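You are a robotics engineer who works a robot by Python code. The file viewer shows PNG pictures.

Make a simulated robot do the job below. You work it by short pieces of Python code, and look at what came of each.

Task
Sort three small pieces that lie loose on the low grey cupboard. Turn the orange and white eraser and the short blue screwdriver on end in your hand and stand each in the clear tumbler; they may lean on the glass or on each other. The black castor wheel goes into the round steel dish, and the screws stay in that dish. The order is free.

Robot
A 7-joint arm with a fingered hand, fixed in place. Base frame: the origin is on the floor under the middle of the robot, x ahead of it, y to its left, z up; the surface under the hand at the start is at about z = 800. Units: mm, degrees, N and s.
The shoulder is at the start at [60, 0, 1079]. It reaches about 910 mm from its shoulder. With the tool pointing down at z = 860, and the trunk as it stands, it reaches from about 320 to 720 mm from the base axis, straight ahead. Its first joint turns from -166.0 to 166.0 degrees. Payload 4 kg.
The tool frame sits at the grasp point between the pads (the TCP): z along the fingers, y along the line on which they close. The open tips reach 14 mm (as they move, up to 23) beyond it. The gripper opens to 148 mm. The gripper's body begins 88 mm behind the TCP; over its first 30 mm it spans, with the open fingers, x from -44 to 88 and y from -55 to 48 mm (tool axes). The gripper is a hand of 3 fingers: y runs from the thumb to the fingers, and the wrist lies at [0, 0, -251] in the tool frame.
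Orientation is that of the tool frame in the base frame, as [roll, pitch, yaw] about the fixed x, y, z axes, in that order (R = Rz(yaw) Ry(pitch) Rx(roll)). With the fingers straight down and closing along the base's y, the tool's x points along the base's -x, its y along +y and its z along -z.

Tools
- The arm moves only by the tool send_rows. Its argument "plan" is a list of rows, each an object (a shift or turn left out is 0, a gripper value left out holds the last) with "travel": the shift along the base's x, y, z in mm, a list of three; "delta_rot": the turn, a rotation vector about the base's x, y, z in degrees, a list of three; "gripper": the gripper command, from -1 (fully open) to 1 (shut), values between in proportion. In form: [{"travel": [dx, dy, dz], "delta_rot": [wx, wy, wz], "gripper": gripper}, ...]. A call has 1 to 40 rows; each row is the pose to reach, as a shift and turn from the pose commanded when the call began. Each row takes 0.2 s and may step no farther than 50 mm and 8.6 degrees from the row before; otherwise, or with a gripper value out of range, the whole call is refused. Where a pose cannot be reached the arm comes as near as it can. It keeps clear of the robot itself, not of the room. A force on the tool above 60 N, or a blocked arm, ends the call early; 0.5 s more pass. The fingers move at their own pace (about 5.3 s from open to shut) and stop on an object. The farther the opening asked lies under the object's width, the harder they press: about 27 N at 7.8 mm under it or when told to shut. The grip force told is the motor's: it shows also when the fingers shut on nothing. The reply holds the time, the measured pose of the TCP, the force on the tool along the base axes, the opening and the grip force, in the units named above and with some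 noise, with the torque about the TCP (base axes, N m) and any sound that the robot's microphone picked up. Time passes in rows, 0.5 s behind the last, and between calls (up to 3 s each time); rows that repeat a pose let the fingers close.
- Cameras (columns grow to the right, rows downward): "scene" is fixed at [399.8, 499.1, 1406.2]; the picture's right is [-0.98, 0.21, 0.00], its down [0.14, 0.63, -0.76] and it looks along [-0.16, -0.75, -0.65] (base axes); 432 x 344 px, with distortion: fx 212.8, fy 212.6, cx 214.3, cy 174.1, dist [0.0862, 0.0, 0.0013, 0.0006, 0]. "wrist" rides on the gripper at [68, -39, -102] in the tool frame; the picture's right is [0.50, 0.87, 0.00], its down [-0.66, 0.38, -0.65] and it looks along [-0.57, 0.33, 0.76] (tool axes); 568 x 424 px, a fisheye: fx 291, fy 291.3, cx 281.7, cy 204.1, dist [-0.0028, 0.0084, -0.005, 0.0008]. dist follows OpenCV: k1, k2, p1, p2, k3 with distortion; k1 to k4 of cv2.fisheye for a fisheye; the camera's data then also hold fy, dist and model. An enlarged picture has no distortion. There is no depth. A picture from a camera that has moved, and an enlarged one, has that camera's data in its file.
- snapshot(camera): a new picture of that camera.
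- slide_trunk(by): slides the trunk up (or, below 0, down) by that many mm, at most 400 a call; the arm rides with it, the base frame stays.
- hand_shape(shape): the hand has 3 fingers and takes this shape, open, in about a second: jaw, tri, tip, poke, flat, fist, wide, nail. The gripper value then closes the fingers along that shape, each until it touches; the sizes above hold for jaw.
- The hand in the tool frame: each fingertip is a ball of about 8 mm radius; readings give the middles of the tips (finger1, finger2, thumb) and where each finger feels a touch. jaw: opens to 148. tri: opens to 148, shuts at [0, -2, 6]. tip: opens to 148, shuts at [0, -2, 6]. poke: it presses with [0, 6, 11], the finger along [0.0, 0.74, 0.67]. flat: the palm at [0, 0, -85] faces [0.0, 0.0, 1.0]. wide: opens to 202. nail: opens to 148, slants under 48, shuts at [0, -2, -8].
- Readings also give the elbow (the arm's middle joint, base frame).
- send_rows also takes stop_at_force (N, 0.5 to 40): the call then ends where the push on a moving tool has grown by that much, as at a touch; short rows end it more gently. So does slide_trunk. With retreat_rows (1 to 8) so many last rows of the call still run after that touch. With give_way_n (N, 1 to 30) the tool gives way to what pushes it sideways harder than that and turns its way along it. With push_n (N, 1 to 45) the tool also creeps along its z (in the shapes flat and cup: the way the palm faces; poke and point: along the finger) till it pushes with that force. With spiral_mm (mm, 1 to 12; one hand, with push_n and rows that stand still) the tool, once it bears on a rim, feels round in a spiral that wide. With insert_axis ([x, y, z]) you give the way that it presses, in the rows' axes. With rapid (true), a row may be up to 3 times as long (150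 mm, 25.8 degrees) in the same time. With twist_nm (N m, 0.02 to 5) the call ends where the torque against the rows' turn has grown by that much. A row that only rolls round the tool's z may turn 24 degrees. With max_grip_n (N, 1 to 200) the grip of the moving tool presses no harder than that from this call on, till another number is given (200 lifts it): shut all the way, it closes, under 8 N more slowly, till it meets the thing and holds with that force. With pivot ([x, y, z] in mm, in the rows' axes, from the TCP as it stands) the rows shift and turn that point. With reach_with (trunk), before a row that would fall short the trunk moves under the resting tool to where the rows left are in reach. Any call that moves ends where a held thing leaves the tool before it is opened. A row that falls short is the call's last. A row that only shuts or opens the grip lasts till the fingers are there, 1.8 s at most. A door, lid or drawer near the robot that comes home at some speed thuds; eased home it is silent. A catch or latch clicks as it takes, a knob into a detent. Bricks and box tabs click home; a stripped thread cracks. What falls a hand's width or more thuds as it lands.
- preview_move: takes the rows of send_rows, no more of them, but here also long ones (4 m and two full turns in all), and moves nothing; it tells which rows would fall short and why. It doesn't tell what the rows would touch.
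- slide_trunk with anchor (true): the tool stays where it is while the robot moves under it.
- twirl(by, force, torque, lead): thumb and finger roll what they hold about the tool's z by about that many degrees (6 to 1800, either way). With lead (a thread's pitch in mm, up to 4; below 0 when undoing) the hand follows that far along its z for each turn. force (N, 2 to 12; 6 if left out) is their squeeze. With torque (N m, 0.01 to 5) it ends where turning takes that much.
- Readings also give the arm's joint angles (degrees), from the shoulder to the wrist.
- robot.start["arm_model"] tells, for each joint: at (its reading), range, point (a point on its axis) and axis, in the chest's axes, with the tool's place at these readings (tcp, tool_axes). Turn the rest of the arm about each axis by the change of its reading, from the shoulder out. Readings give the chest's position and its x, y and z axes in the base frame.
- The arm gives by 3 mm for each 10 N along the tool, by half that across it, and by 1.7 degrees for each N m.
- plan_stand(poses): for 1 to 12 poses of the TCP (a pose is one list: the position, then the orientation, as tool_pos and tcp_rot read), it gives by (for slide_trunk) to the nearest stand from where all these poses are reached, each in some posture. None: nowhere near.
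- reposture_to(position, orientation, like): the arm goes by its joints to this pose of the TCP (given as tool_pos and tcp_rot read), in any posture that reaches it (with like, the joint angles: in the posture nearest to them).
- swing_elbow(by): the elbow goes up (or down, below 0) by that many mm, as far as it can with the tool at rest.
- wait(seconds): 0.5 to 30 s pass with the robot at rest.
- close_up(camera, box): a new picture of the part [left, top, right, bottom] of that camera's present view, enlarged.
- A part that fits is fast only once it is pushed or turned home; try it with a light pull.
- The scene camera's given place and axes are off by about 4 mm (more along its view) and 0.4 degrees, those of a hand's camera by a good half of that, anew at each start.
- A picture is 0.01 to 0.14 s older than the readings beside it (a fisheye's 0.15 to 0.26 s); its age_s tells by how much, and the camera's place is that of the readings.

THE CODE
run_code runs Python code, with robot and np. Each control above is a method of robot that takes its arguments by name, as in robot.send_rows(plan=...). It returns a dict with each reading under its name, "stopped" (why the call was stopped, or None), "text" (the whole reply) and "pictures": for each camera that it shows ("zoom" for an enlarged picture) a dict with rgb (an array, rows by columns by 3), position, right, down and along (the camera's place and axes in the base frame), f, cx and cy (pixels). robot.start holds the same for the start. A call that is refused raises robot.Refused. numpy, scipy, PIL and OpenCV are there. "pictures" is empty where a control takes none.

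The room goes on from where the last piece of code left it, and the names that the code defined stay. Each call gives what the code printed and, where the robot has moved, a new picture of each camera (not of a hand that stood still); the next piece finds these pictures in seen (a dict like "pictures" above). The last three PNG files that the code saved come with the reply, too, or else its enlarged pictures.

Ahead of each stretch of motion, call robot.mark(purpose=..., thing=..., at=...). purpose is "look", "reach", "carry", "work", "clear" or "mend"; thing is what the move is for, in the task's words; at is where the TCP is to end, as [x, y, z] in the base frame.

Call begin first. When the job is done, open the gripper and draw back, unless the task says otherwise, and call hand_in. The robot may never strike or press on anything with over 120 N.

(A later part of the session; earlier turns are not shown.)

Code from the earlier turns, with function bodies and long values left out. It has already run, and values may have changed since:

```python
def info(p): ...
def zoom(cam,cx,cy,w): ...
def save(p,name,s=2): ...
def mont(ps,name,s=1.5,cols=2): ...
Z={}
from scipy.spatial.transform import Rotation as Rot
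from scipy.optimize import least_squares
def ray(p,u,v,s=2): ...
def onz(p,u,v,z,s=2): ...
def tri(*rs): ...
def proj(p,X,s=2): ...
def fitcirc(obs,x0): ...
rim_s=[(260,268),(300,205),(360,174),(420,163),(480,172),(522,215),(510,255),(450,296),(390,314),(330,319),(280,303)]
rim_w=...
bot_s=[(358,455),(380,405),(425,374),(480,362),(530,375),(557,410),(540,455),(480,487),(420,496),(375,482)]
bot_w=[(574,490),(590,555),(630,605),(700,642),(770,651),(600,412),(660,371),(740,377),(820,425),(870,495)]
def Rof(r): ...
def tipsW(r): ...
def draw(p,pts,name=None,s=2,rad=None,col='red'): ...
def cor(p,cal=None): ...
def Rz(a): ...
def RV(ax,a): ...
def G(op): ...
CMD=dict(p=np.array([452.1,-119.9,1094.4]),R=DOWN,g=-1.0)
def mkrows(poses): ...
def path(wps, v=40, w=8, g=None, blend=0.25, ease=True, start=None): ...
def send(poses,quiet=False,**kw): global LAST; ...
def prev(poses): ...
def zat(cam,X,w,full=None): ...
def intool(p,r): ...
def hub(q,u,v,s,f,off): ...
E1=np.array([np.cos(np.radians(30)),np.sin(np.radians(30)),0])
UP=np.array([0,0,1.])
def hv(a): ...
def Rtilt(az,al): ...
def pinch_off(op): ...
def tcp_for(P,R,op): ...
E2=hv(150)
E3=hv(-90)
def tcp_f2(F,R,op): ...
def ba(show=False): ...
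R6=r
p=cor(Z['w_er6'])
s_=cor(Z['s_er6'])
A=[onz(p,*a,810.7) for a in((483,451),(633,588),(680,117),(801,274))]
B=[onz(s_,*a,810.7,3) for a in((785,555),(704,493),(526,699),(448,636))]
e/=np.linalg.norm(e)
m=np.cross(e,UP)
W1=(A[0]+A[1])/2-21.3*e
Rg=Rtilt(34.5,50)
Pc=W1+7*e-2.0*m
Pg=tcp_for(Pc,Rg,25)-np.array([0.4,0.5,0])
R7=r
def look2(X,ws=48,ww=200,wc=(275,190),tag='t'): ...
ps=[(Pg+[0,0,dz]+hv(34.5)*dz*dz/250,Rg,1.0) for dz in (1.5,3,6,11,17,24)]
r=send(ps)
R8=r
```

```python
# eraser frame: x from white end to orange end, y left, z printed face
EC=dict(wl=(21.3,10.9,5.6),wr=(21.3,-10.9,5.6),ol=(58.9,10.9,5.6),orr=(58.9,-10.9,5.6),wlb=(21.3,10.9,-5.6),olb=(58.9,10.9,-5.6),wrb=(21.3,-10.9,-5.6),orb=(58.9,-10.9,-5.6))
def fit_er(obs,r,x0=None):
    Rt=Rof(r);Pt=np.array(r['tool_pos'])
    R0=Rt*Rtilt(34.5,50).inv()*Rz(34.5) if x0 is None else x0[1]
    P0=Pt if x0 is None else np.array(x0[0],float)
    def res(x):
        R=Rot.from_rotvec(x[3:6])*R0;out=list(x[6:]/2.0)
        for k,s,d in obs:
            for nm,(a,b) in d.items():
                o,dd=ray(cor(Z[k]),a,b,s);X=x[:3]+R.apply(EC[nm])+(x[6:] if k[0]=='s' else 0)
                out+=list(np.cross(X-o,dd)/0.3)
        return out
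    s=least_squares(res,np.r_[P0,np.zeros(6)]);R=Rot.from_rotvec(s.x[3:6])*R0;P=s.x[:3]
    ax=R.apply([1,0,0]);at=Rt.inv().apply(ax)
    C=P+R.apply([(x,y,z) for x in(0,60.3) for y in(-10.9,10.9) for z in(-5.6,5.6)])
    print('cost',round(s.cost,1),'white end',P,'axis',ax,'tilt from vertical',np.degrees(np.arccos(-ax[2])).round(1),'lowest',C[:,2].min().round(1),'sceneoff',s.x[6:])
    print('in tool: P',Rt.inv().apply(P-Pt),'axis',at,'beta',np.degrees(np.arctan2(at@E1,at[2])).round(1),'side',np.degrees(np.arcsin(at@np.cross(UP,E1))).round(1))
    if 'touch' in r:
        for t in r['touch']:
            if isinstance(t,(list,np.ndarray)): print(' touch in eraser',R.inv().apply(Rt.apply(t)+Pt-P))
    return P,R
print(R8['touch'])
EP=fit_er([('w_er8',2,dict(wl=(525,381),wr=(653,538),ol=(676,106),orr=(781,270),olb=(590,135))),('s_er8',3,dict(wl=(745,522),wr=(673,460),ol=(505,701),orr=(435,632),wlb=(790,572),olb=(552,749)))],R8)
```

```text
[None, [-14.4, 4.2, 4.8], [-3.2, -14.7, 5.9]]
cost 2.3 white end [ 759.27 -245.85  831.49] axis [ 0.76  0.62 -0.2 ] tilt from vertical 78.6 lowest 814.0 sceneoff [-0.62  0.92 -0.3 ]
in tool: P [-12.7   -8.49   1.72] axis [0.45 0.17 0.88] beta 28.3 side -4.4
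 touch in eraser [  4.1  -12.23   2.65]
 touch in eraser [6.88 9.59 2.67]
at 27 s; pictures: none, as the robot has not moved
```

```python
P_=CMD['p'].copy()
robot.mark(purpose='work',thing='orange and white eraser',at=[float(v) for v in P_+[0,0,12]])
r=send([(P_+[0,0,dz],Rg,1.0) for dz in (1,3,6,9,12)],max_grip_n=1);R9=r
look2([785,-243,830],tag='er9')
```

```text
clock: 28.2
tool_pos: [766.4, -241.6, 854.9]
tcp_rot: [149.0, -41.7, 76.5]
ft_force: [0.0, -0.4, -1.0]
moment: [-0.02, 0.0, -0.01]
opening: 24.6
grip_force: 1.0
shape: jaw
fingertips: [[15.7, 9.4, 4.9], [-15.9, 10.3, 5.6], [-0.1, -21.0, 6.4]]
touch: [-, [-13.8, 4.1, 5.3], [-2.7, -15.3, 6.7]]
joint angles: [34.4, 79.2, 5.9, 33.3, 49.9, 57.3, -33.1]
elbow: [341.4, -190.2, 1109.1]
joints allow a turn about the tool's z of: [200.0, -140.0]
trunk travel left (down, up): [-514.0, 76.0]
chest position: [-0.4, -0.1, 1079.4]
chest axes: [[1.0, 0.0, -0.0001], [0.0, 1.0, 0.0001], [0.0001, -0.0001, 1.0]]
stopped: None | cmd [ 767.02 -242.58  856.91] err [-0.62  0.98 -2.01] [ 0.1  -0.19 -0.07]
at 28 s; pictures: scene, wrist, a.png, b.png
```

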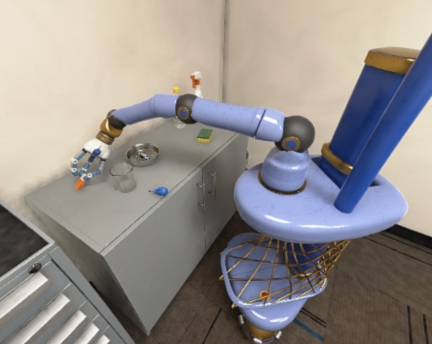

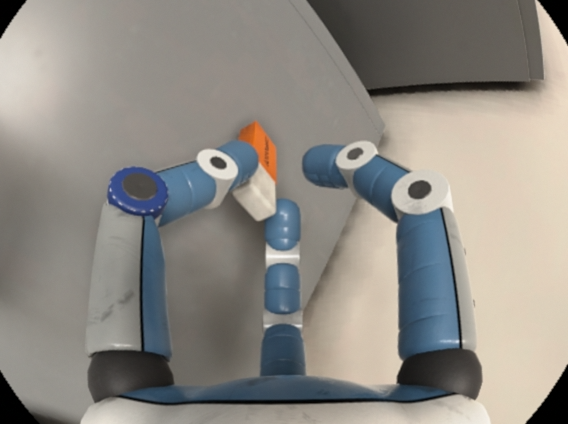

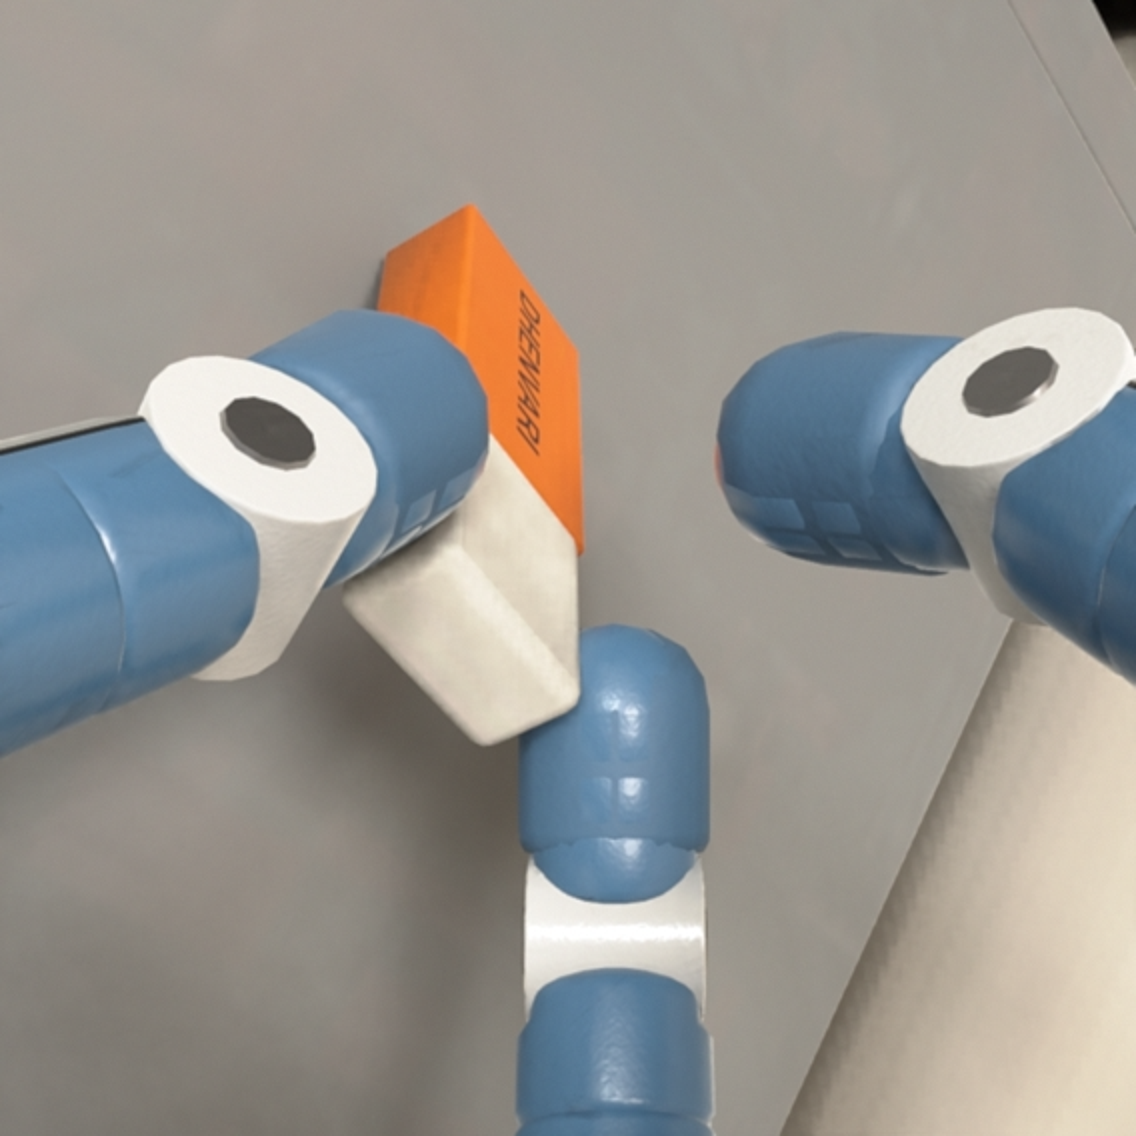

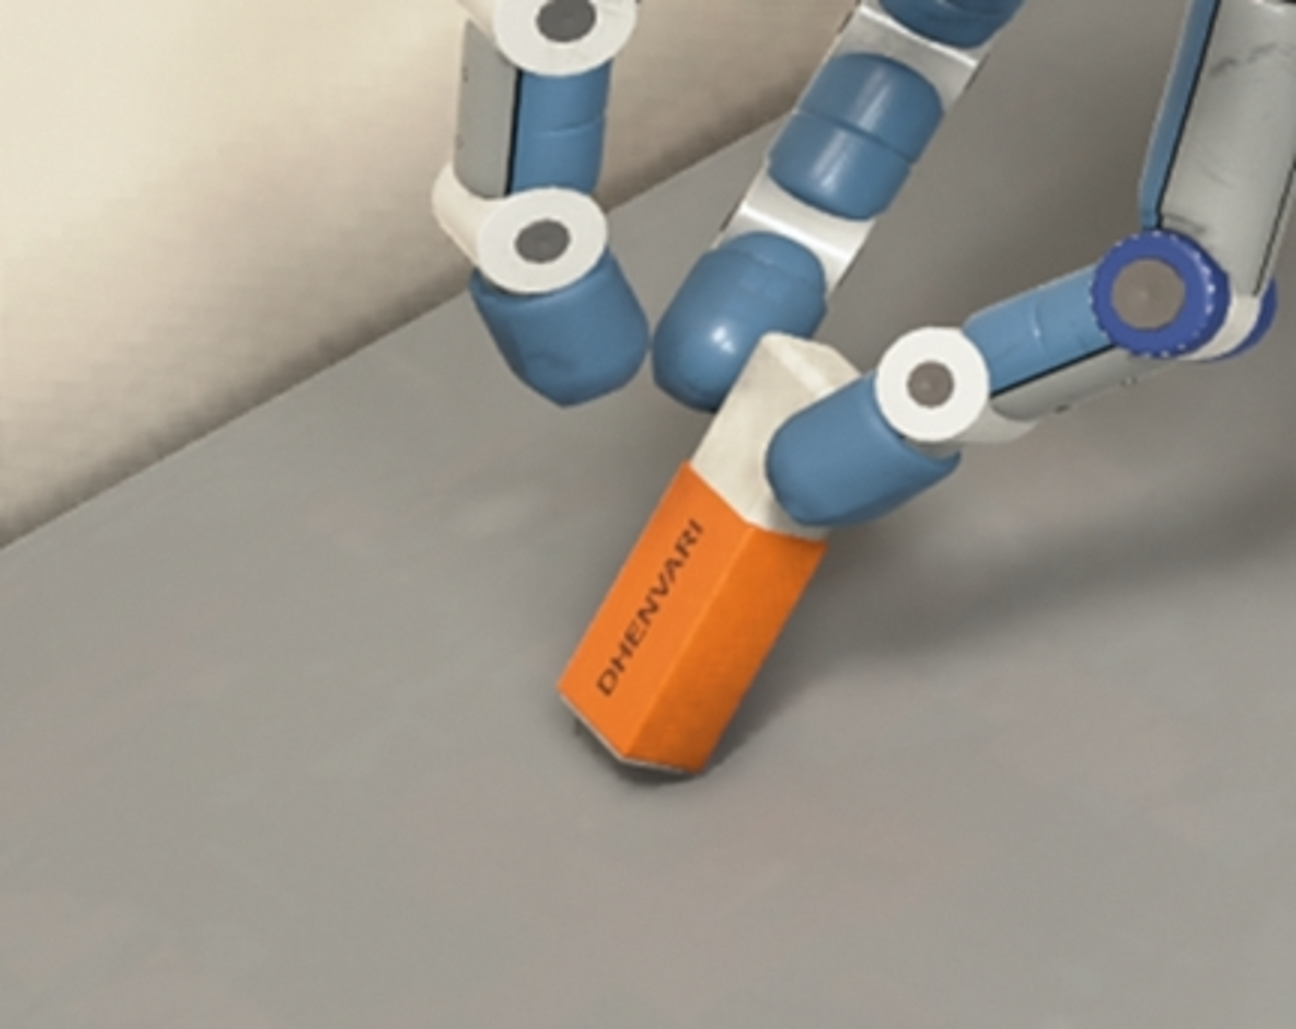

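```python
EP=fit_er([('w_er9',2,dict(wr=(583,553),ol=(472,204),orr=(578,352),olb=(386,254))),('s_er9',3,dict(wl=(751,524),wr=(687,461),ol=(623,757),orr=(558,688),wlb=(827,542),olb=(697,772)))],R9)
print('rim',fitcirc([(cor(Z['s_gl']),rim_s),(cor(Z['w_gl']),rim_w)],[600,-200,890,40]))
print('inner bottom',fitcirc([(cor(Z['s_gl']),bot_s),(cor(Z['w_gl']),bot_w)],[600,-200,815,35]))
# finger hubs from both cameras
for tag,r,obs in [('er9',R9,[('th d',(268,433),(931,384)),('f1 d',(1010,381),(542,240))]),('er7',R7,[('th d',(254,434),(1009,477)),('f1 d',(1032,373),(623,343))]),('er6',R6,[('th d',(229,414),(959,503)),('f1 d',(1076,353),(539,340))])]:
    for nm,a,b in obs:
        X,er=tri(ray(cor(Z['w_'+tag]),*a),ray(cor(Z['s_'+tag]),*b,3));X=Rof(r).inv().apply(X-np.array(r['tool_pos']))
        ee=E3 if nm[0]=='t' else E1
        print(tag,nm,X@ee,X@np.cross(UP,ee),X[2],er)
```

```text
cost 3.4 white end [ 758.91 -247.51  845.57] axis [ 0.59  0.47 -0.66] tilt from vertical 49.0 lowest 801.6 sceneoff [-0.52  1.57 -1.02]
in tool: P [-11.8   -6.08  -1.35] axis [ 0.01 -0.05  1.  ] beta -1.2 side -2.8
 touch in eraser [  6.09 -10.16   3.39]
 touch in eraser [ 8.57 12.09  3.59]
rim (array([ 610.91, -193.98,  891.82,   38.94]), np.float64(0.4995377308869791))
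inner bottom (array([ 611.65, -194.  ,  810.38,   32.76]), np.float64(0.7406009022591187))
er9 th d 30.96285993558557 8.018902268362185 -12.892639738288496 [0.2, 0.2]
er9 f1 d 36.382183250610815 -7.528849032375147 -9.206750948996568 [0.4, 0.4]
er7 th d 31.74611935706886 6.504765220201794 -11.982143307845394 [0.4, 0.4]
er7 f1 d 36.34345457851868 -6.665289426594131 -7.409466388861544 [0.4, 0.4]
er6 th d 35.51174879919243 9.657083111637371 -13.12059153831924 [0.1, 0.1]
er6 f1 d 41.023344777402144 -9.407371125433079 -8.769639512879532 [0.4, 0.4]
at 28 s; pictures: none, as the robot has not moved
```

```python
GC=np.array([611.2,-194.0]);ZR=891.8;ZF=810.4
def hand_spheres(rs):
    out=[]
    for ee,r_,th in ((E1,rs[0],0),(E2,rs[1],0),(E3,rs[2],1)):
        tt=np.cross(UP,ee)
        T=ee*(r_+3)+UP*6.5;D=ee*(r_+(10.5 if th else 17.5))+UP*(-13.5 if th else -10.5);Mi=ee*(min(r_+31,36+0.72*r_))+UP*(-43)
        for f in np.linspace(0,1,8): out.append((*(T+(D-T)*f),8.9+1.3*min(1,f*2)))
        for f in np.linspace(0,1,8): out.append((*(D+(Mi-D)*f),9.5))
        for sgn in(-1,1):
            out.append((*(ee*(r_+4.5)+UP*13.5+sgn*3*tt),3.5))
            for a in np.arange(0,360,30):
                c=np.cos(np.radians(a));s=np.sin(np.radians(a))
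                out.append((*(D+sgn*8*tt+8*(c*ee+s*UP)),1));out.append((*(Mi+sgn*10*tt+10*(c*ee+s*UP)),1))
    return np.array(out)
def glass_clear(P,R,H):
    X=R.apply(H[:,:3])+P;rr=np.hypot(*(X[:,:2]-GC).T);Q=np.stack([rr,X[:,2]],1)
    a=np.array([33.9,ZF]);b=np.array([38.9,ZR]);t=np.clip((Q-a)@(b-a)/((b-a)@(b-a)),0,1)
    return (np.linalg.norm(Q-a-np.outer(t,b-a),axis=1)-1.2-H[:,3]).min()
def lowest(xy,R,pt,H,marg=1.5):
    for z in np.arange(925,860,-0.5):
        P=np.r_[xy,z]-R.apply(pt)
        if glass_clear(P,R,H)<marg: return z+0.5
H=hand_spheres([19,19.5,21]);H2=hand_spheres([23,23,23]);pt=-10*E1+6*UP
for al in (0,10,20,30,40,50):
    R=Rtilt(34.5,al)
    print(al,[(off,round(lowest(GC+hv(34.5)[:2]*(off+3.3),R,pt,H)-53-ZF),round(lowest(GC+hv(34.5)[:2]*(off+3.3),R,pt,H2,0.5)-53-ZF)) for off in(-18,-15,-12,-6,0,6,12,15,18)])
```

```text
0 [(-18, 32, 34), (-15, 31, 33), (-12, 31, 33), (-6, 36, 40), (0, 42, 41), (6, 41, 38), (12, 37, 29), (15, 31, 30), (18, 34, 33)]
10 [(-18, 34, 35), (-15, 32, 34), (-12, 31, 33), (-6, 30, 34), (0, 36, 34), (6, 35, 32), (12, 32, 30), (15, 29, 31), (18, 35, 34)]
20 [(-18, 35, 36), (-15, 34, 35), (-12, 33, 34), (-6, 30, 32), (0, 30, 31), (6, 30, 30), (12, 28, 31), (15, 30, 32), (18, 39, 38)]
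30 [(-18, 36, 38), (-15, 35, 37), (-12, 35, 36), (-6, 33, 34), (0, 31, 33), (6, 30, 32), (12, 30, 32), (15, 31, 33), (18, 40, 39)]
40 [(-18, 38, 39), (-15, 37, 38), (-12, 36, 38), (-6, 36, 37), (0, 35, 36), (6, 34, 35), (12, 33, 35), (15, 36, 35), (18, 40, 39)]
50 [(-18, 40, 41), (-15, 39, 40), (-12, 39, 40), (-6, 40, 39), (0, 39, 40), (6, 38, 39), (12, 36, 39), (15, 37, 39), (18, 39, 39)]
at 28 s; pictures: none, as the robot has not moved
```

```python
P_=CMD['p'].copy()
robot.mark(purpose='work',thing='orange and white eraser',at=[float(v) for v in P_+[0,0,22]])
r=send([(P_+[0,0,dz],Rg,1.0) for dz in (4,11,18,22)],max_grip_n=1);R10=r
look2([775,-243,840],tag='er10',wc=(260,190))
```

```text
clock: 29.4
tool_pos: [766.5, -241.4, 878.2]
tcp_rot: [149.0, -41.7, 76.5]
ft_force: [0.2, -0.4, 0.7]
moment: [-0.02, -0.02, 0.0]
opening: 24.6
grip_force: 1.5
shape: jaw
fingertips: [[15.7, 9.4, 4.9], [-15.9, 10.3, 5.6], [-0.1, -21.0, 6.4]]
touch: [-, [-14.0, 3.7, 5.4], [-3.2, -14.9, 6.3]]
joint angles: [34.3, 76.7, 5.7, 34.4, 49.4, 58.1, -31.7]
elbow: [342.3, -189.6, 1121.9]
joints allow a turn about the tool's z of: [200.0, -150.0]
trunk travel left (down, up): [-514.0, 76.0]
chest position: [-0.4, -0.1, 1079.4]
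chest axes: [[1.0, 0.0, -0.0002], [0.0, 1.0, 0.0001], [0.0002, -0.0001, 1.0]]
stopped: None | cmd [ 767.02 -242.58  878.91] err [-0.52  1.18 -0.71] [ 0.1  -0.19 -0.07]
at 29 s; pictures: scene, wrist, a.png, b.png
```

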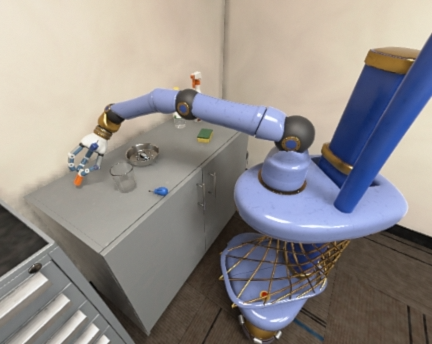

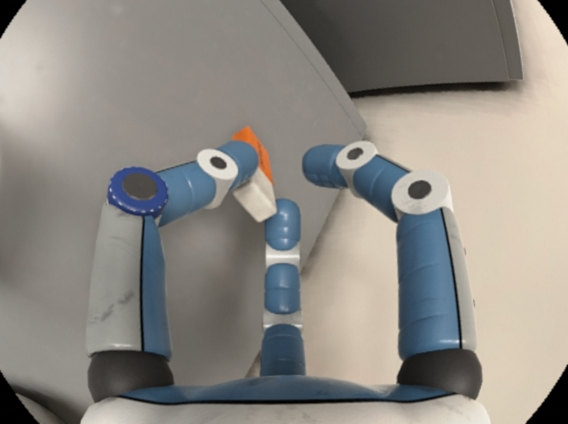

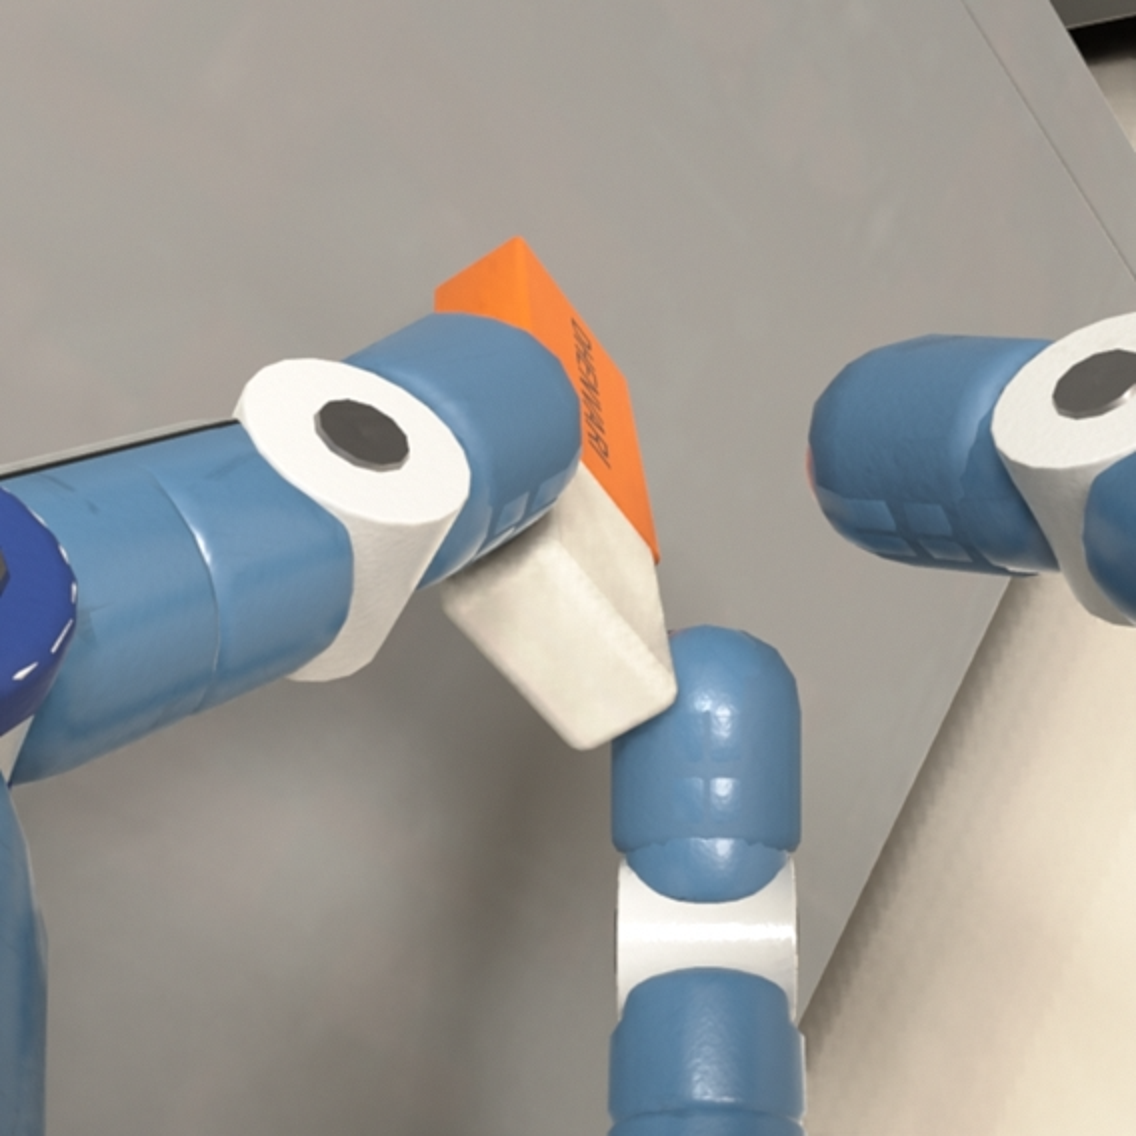

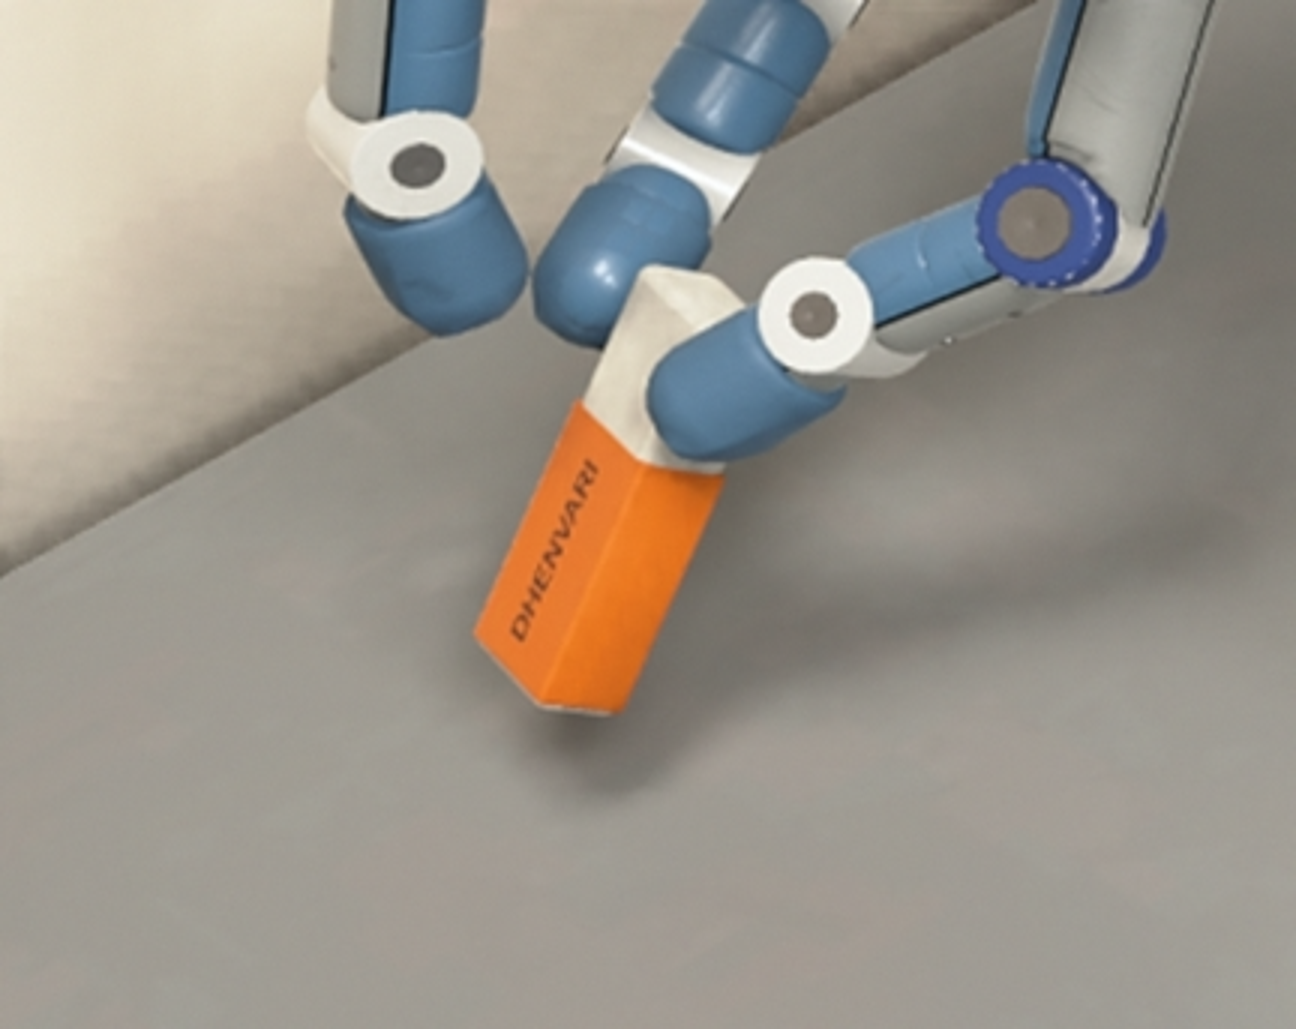

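```python
EP=fit_er([('w_er10',2,dict(wr=(661,561),ol=(518,236),orr=(625,377),olb=(436,290))),('s_er10',3,dict(wl=(641,461),wr=(578,399),ol=(539,704),orr=(474,634),wlb=(724,474),olb=(622,713)))],R10)
```

```text
cost 4.8 white end [ 759.17 -246.23  868.41] axis [ 0.53  0.42 -0.74] tilt from vertical 42.7 lowest 820.1 sceneoff [-0.08  1.2   0.62]
in tool: P [-11.3   -6.72  -0.48] axis [-0.09 -0.11  0.99] beta -7.6 side -2.7
 touch in eraser [  4.95 -10.7    3.37]
 touch in eraser [ 6.85 10.73  4.04]
at 29 s; pictures: none, as the robot has not moved
```

```python
P_=CMD['p'].copy()
Pn=P_+[0,0,16]
robot.mark(purpose='work',thing='orange and white eraser',at=[float(v) for v in Pn])
r=send(path([(Pn,Rtilt(34.5,71))],w=6,g=1.0),max_grip_n=1);R11=r
look2([775,-243,855],tag='er11',wc=(250,190))
```

```text
clock: 30.9
tool_pos: [767.8, -243.5, 896.9]
tcp_rot: [124.5, -54.8, 94.9]
ft_force: [0.1, -1.3, -0.4]
moment: [0.02, 0.01, -0.03]
opening: 24.9
grip_force: 0.7
shape: jaw
fingertips: [[15.7, 9.4, 4.9], [-17.7, 9.9, 5.5], [-0.1, -21.0, 6.4]]
touch: [-, [-13.6, 4.2, 6.3], [-3.0, -15.2, 6.6]]
joint angles: [43.6, 79.7, 20.6, 42.0, 61.8, 57.0, -52.9]
elbow: [312.8, -220.9, 1103.0]
joints allow a turn about the tool's z of: [220.0, -120.0]
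trunk travel left (down, up): [-514.0, 76.0]
chest position: [-0.5, 0.0, 1079.4]
chest axes: [[1.0, 0.0, -0.0001], [0.0, 1.0, 0.0], [0.0001, 0.0, 1.0]]
stopped: None | cmd [ 767.02 -242.58  894.91] err [ 0.78 -0.92  1.99] [-0.17 -0.05 -0.23]
at 31 s; pictures: scene, wrist, a.png, b.png
```

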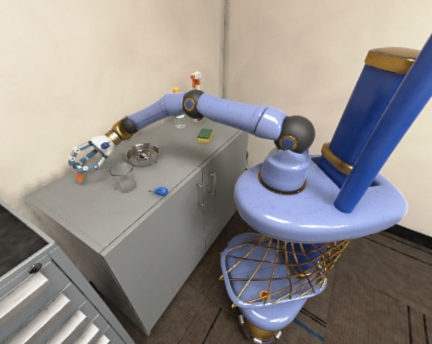

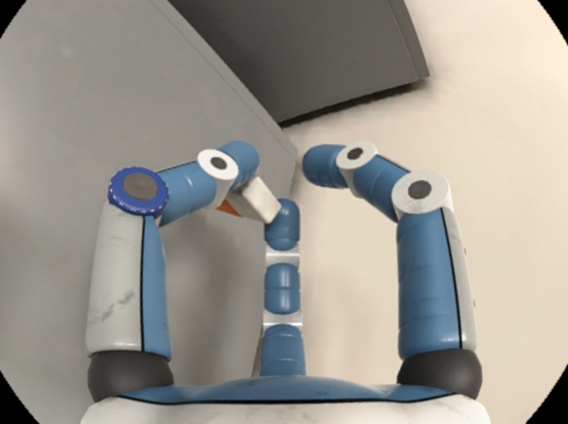

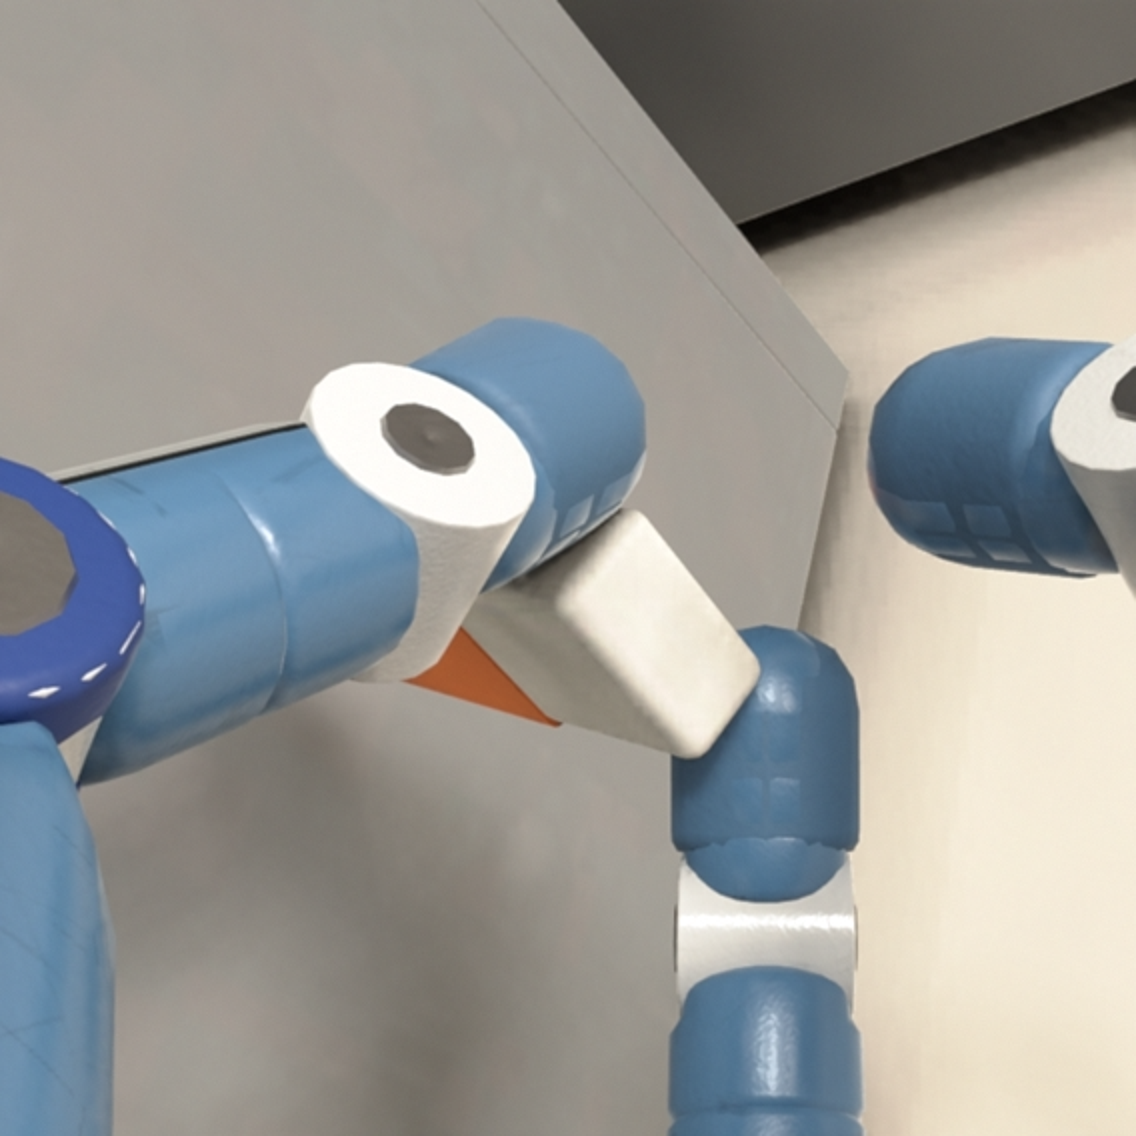

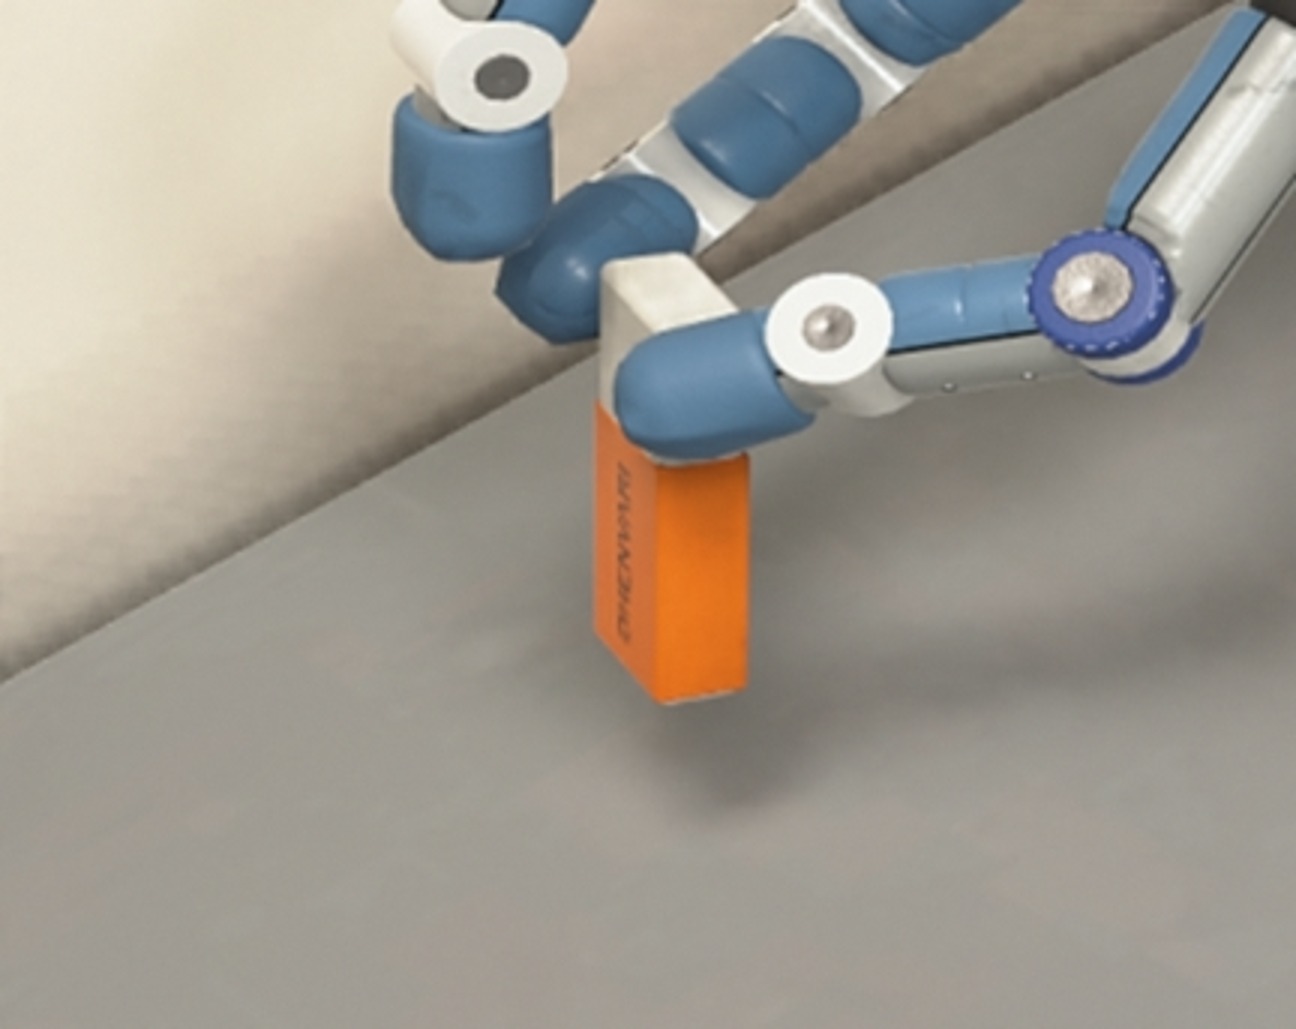

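```python
EC.update(el=(0.5,10,4.8),er=(0.5,-10,4.8),erb=(0.5,-10,-4.8),elb=(0.5,10,-4.8))
EP=fit_er([('w_er11',2,dict(wrb=(560,724),el=(633,510),er=(759,676),erb=(694,757))),('s_er11',3,dict(wl=(657,465),wr=(596,401),ol=(659,704),orr=(594,631),wlb=(749,454),olb=(746,688),er=(602,262),erb=(683,254)))],R11,EP)
```

```text
cost 13.3 white end [ 759.1  -243.59  891.32] axis [ 0.3   0.22 -0.93] tilt from vertical 21.8 lowest 833.1 sceneoff [ 1.61  4.41 -0.24]
in tool: P [-4.19 -8.01 -5.03] axis [-0.65 -0.39  0.65] beta -49.2 side -1.0
 touch in eraser [  8.69 -15.51   7.06]
 touch in eraser [9.66 6.58 7.19]
at 31 s; pictures: none, as the robot has not moved
```

```python
AZ=15
Rp=Rtilt(AZ,38)
pin=np.array([-8.4,-5.4,6.2])
Ph=np.r_[GC+hv(AZ)[:2]*24,955]-Rp.apply(pin)
robot.mark(purpose='carry',thing='orange and white eraser',at=[float(v) for v in Ph-[0,0,50]])
ps=path([((725,-222,985),Rtilt(27,52)),(Ph+[8,-2,14],Rp),(Ph,Rp)],v=24,w=6,g=1.0)
print(len(ps),min(glass_clear(p,R,H) for p,R,_ in ps),[p.round() for p,_,_ in ps])
r=send(ps,max_grip_n=3);R12=r
look2([620,-192,900],ws=72,ww=260,tag='er12',wc=(230,190))
```

```text
10 37.98238197936442 [array([ 763., -240.,  904.]), array([ 753., -236.,  925.]), array([ 744., -231.,  945.]), array([ 733., -226.,  963.]), array([ 719., -220.,  975.]), array([ 702., -212.,  982.]), array([ 681., -204.,  982.]), array([ 660., -195.,  981.]), array([ 642., -188.,  973.]), array([ 638., -187.,  966.])]
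clock: 33.2
tool_pos: [637.1, -188.0, 967.2]
tcp_rot: [158.6, -32.4, 51.3]
ft_force: [-0.3, -0.4, -0.3]
moment: [0.0, -0.03, 0.01]
opening: 23.9
grip_force: 2.7
shape: jaw
fingertips: [[13.1, 7.5, 4.6], [-16.1, 10.0, 6.1], [-0.1, -21.0, 6.4]]
touch: [-, [-14.2, 4.2, 5.9], [-3.3, -14.6, 6.4]]
joint angles: [30.8, 32.8, 3.7, 96.9, 50.2, 30.8, -23.0]
elbow: [243.0, -106.4, 1341.3]
joints allow a turn about the tool's z of: [210.0, -230.0]
trunk travel left (down, up): [-514.0, 76.0]
chest position: [-0.5, -0.1, 1079.4]
chest axes: [[1.0, 0.0, -0.0001], [0.0, 1.0, 0.0001], [0.0001, -0.0001, 1.0]]
stopped: None | cmd [ 638.41 -187.2   966.03] err [-1.31 -0.8   1.17] [ 0.11 -0.15  0.04]
at 33 s; pictures: scene, wrist, a.png, b.png
```

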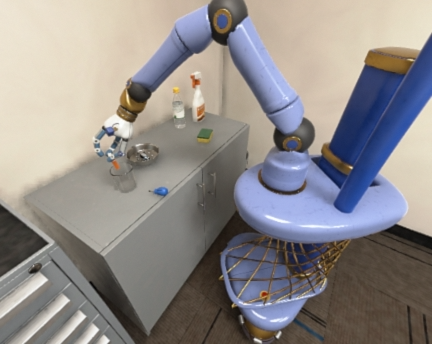

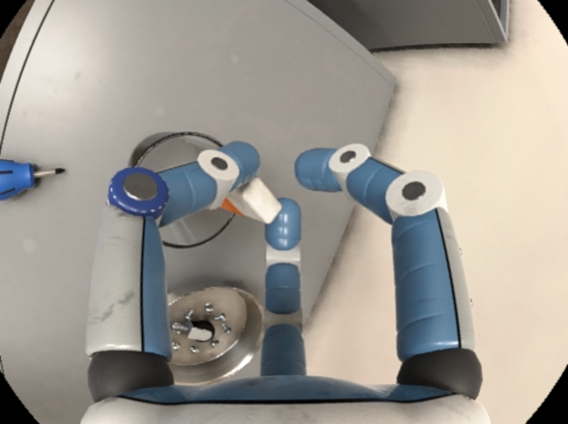

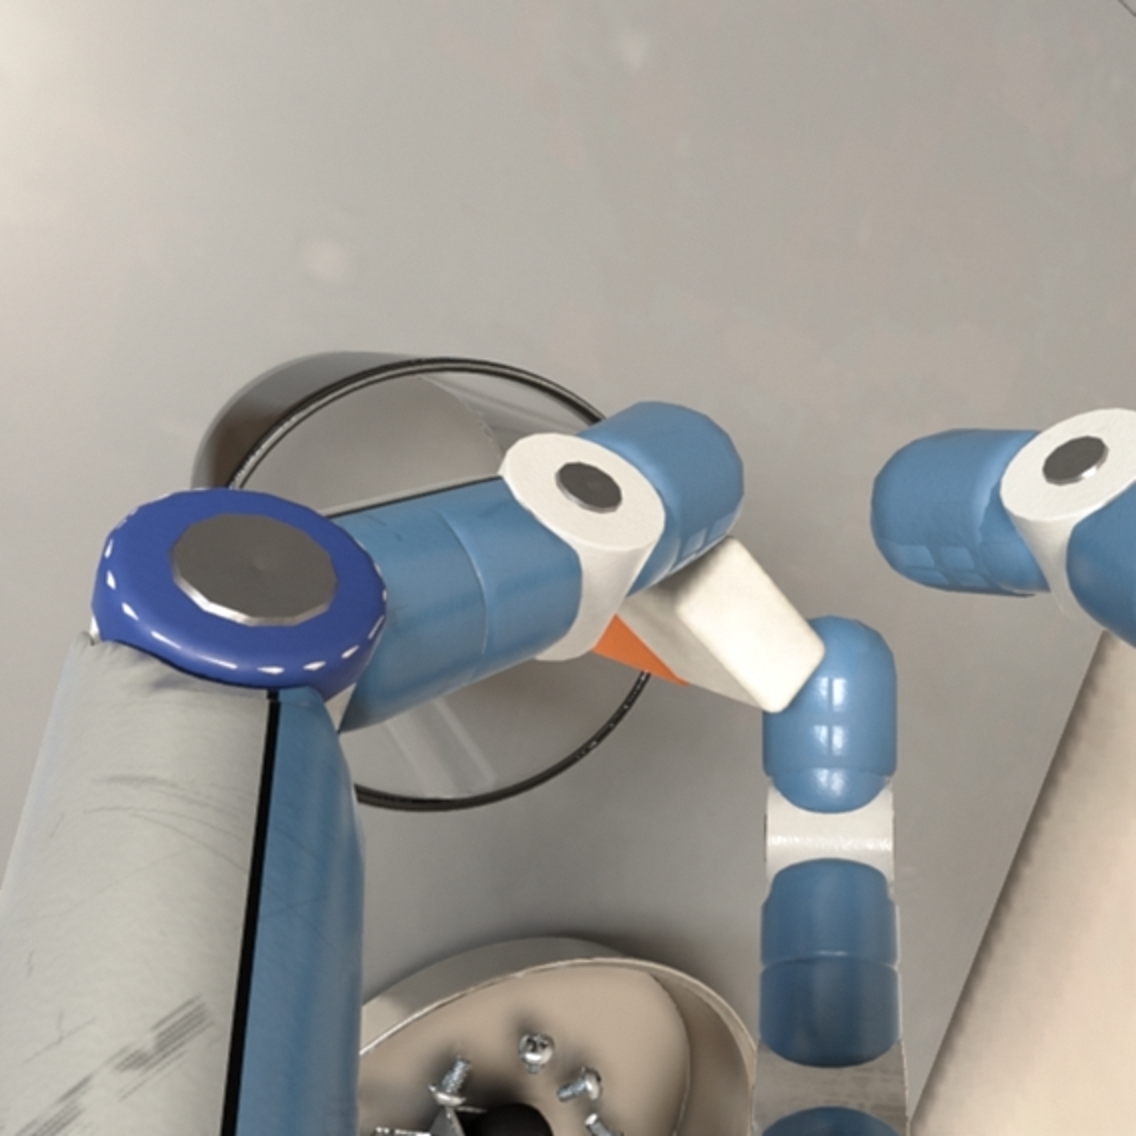

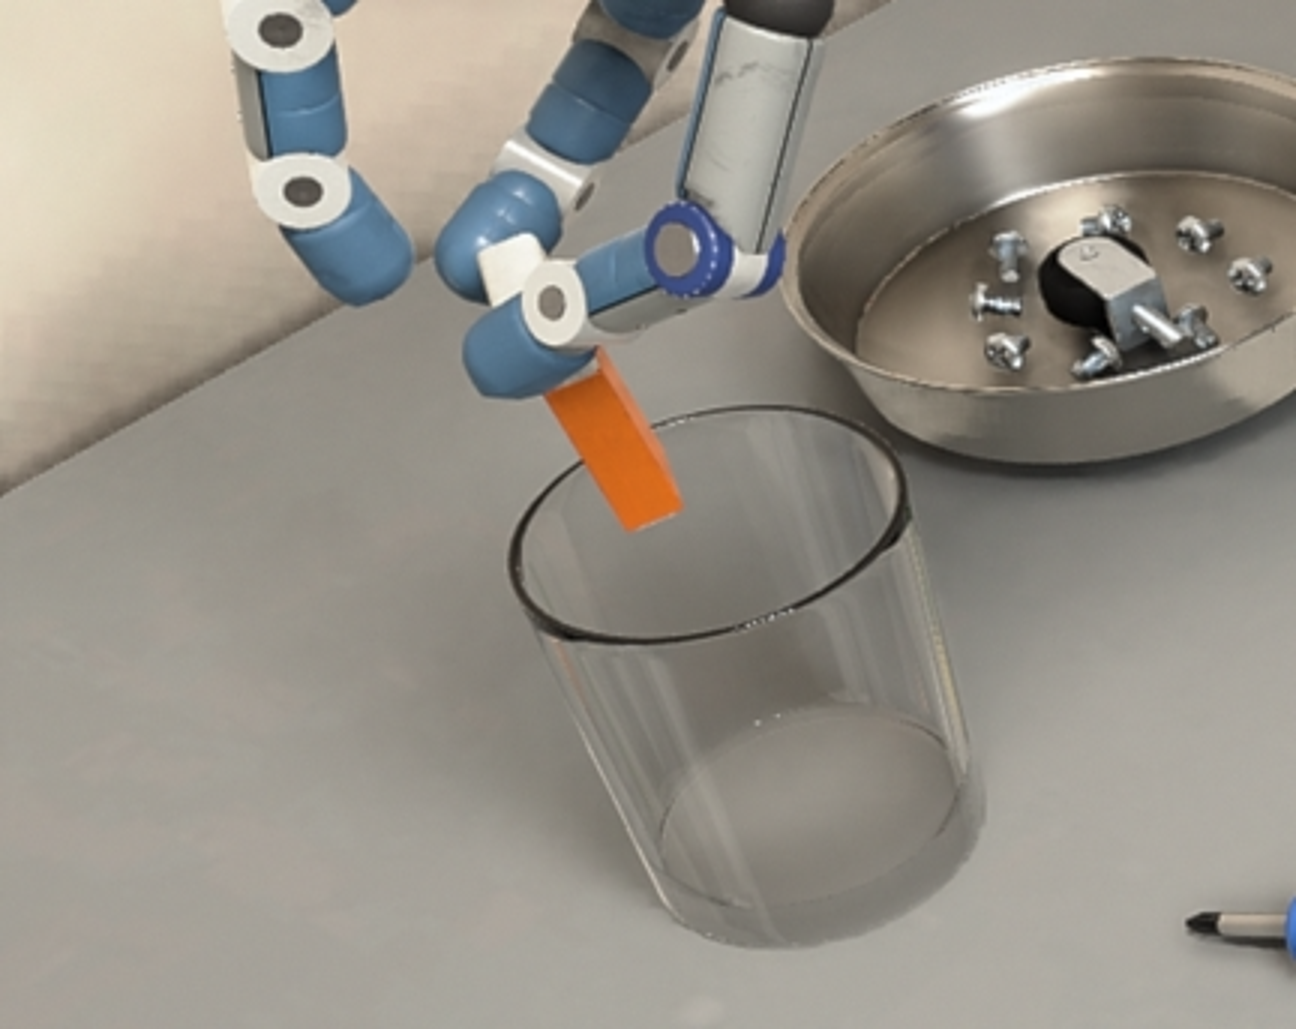

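```python
x0=(np.array(R12['tool_pos']),Rof(R12)*Rof(R11).inv()*EP[1])
EP2=fit_er([('w_er12',2,dict(wrb=(688,685),el=(732,535),er=(824,652),erb=(776,712))),('s_er12',3,dict(wl=(543,395),ol=(629,530),wlb=(601,373),olb=(683,509),er=(480,253),erb=(532,235)))],R12,x0)
rim12=[(235,484),(280,425),(350,378),(440,363),(520,378),(590,415),(645,680),(600,738),(530,784),(440,804),(365,796)]
print(fitcirc([(cor(Z['s_gl']),rim_s),(cor(Z['w_gl']),rim_w),(cor(Z['w_er12']),rim12)],[600,-200,890,40]))
P=np.array([onz(cor(Z['w_er12']),a,b,ZR) for a,b in rim12]);print(least_squares(lambda q:np.hypot(P[:,0]-q[0],P[:,1]-q[1])-q[2],[600,-200,40]).x)
t_=hv(AZ);l_=hv(AZ+90)
for s_ in (0,60.3):
    X=EP2[0]+EP2[1].apply([s_,0,0])-np.r_[GC,0];print(X@t_,X@l_,X[2])
H=hand_spheres([15.5,19.5,21])
for off in (18,21,24,27): print(off,lowest(GC+t_[:2]*off,Rp,pin,H),lowest(GC+t_[:2]*off,Rp,pin,H2,0.5))
Z['w_sd2']=zoom('wrist',48,178,96);Z['w_sd2']['cam']='wrist';save(Z['w_sd2'],'c.png')
```

```text
cost 7.6 white end [ 628.13 -187.84  966.87] axis [-0.14 -0.06 -0.99] tilt from vertical 8.7 lowest 906.2 sceneoff [-0.54  3.71 -2.2 ]
in tool: P [-4.81 -5.64 -5.07] axis [-0.64 -0.34  0.68] beta -46.8 side 1.4
 touch in eraser [ 10.16 -13.03   5.68]
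 touch in eraser [9.96 8.7  6.26]
(array([ 610.5 , -194.5 ,  891.77,   38.67]), np.float64(0.9379091901017536))
[ 608.97 -195.09   38.11]
17.94381536359476 1.5652859407868014 966.8720336758174
8.928340840172954 0.20279818093831603 907.2653658757987
18 895.5 898.0
21 902.0 902.5
24 903.5 903.5
27 904.5 905.0
at 33 s; pictures: c.png
```

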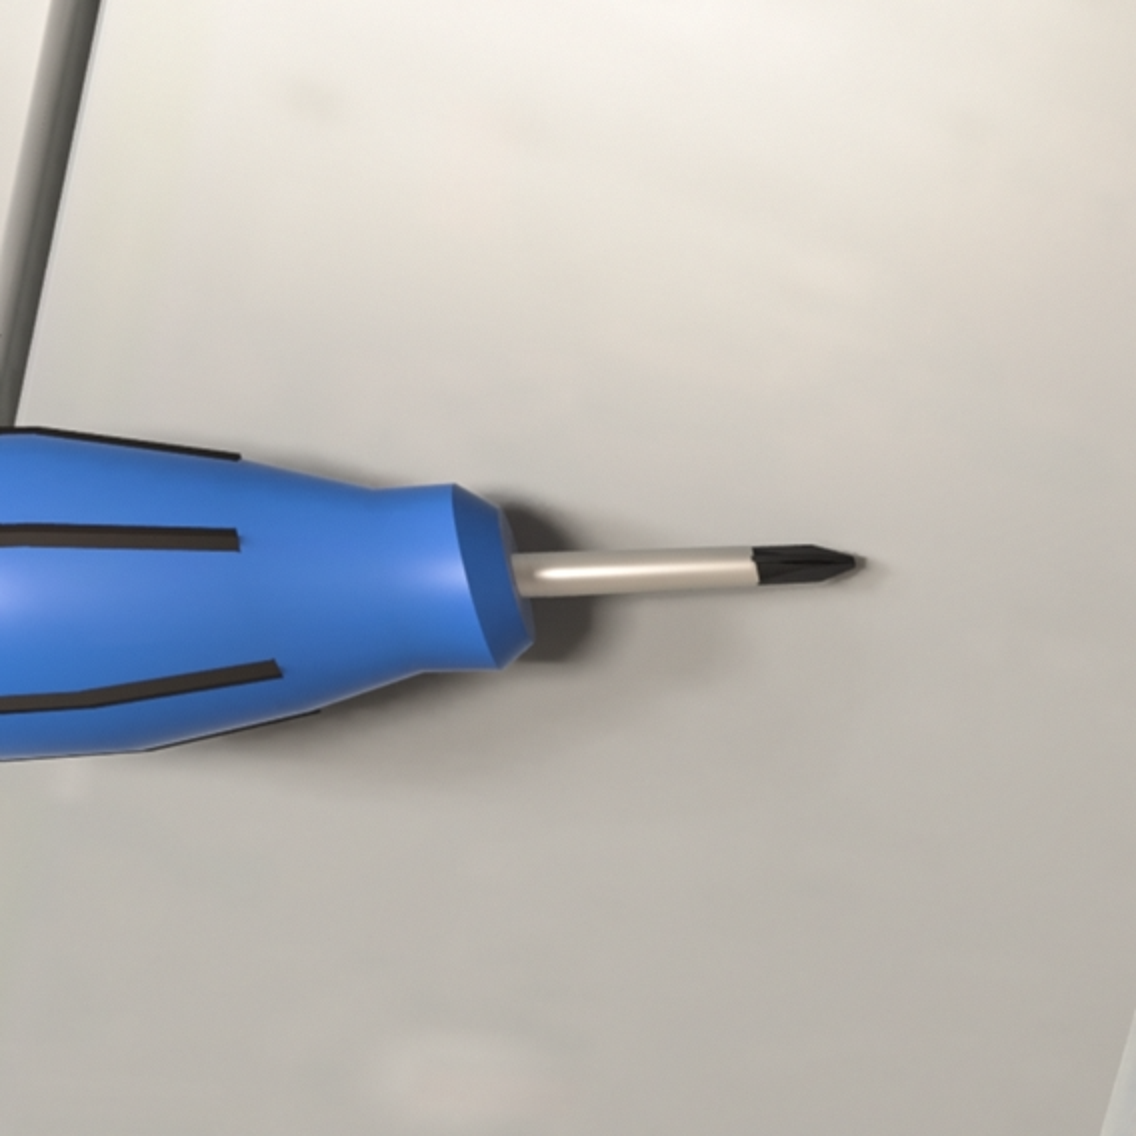

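```python
GC=np.array([610.5,-194.5])
Rp2=Rtilt(AZ,34)
Pl=np.r_[GC+t_[:2]*29,905]-Rp2.apply(pin)
robot.mark(purpose='carry',thing='orange and white eraser',at=[float(v) for v in Pl])
r=send(path([(Pl+[0,0,22],Rp2),(Pl,Rp2)],v=5.5,g=1.0),stop_at_force=2);R13=r
print(glass_clear(np.array(r['tool_pos']),Rof(r),H))
look2([620,-192,875],ws=72,ww=300,tag='er13',wc=(230,190))
```

```text
clock: 35.7
tool_pos: [642.7, -187.5, 916.6]
tcp_rot: [161.4, -29.2, 49.8]
ft_force: [0.0, 0.6, 0.2]
moment: [-0.02, -0.02, 0.0]
opening: 23.9
grip_force: 2.6
shape: jaw
fingertips: [[13.1, 7.5, 4.6], [-16.1, 10.0, 6.1], [-0.1, -21.0, 6.4]]
touch: [-, [-13.7, 4.0, 5.6], [-3.0, -14.9, 6.6]]
joint angles: [28.1, 38.7, 2.1, 94.4, 47.7, 28.6, -20.6]
elbow: [275.5, -111.4, 1318.4]
joints allow a turn about the tool's z of: [200.0, -230.0]
trunk travel left (down, up): [-514.0, 76.0]
chest position: [-0.5, -0.1, 1079.4]
chest axes: [[1.0, 0.0, -0.0001], [0.0, 1.0, 0.0001], [0.0001, -0.0001, 1.0]]
stopped: None | cmd [ 643.27 -186.21  915.72] err [-0.57 -1.29  0.88] [ 0.2  -0.13 -0.04]
1.8220278813358455
at 36 s; pictures: scene, wrist, a.png, b.png
```

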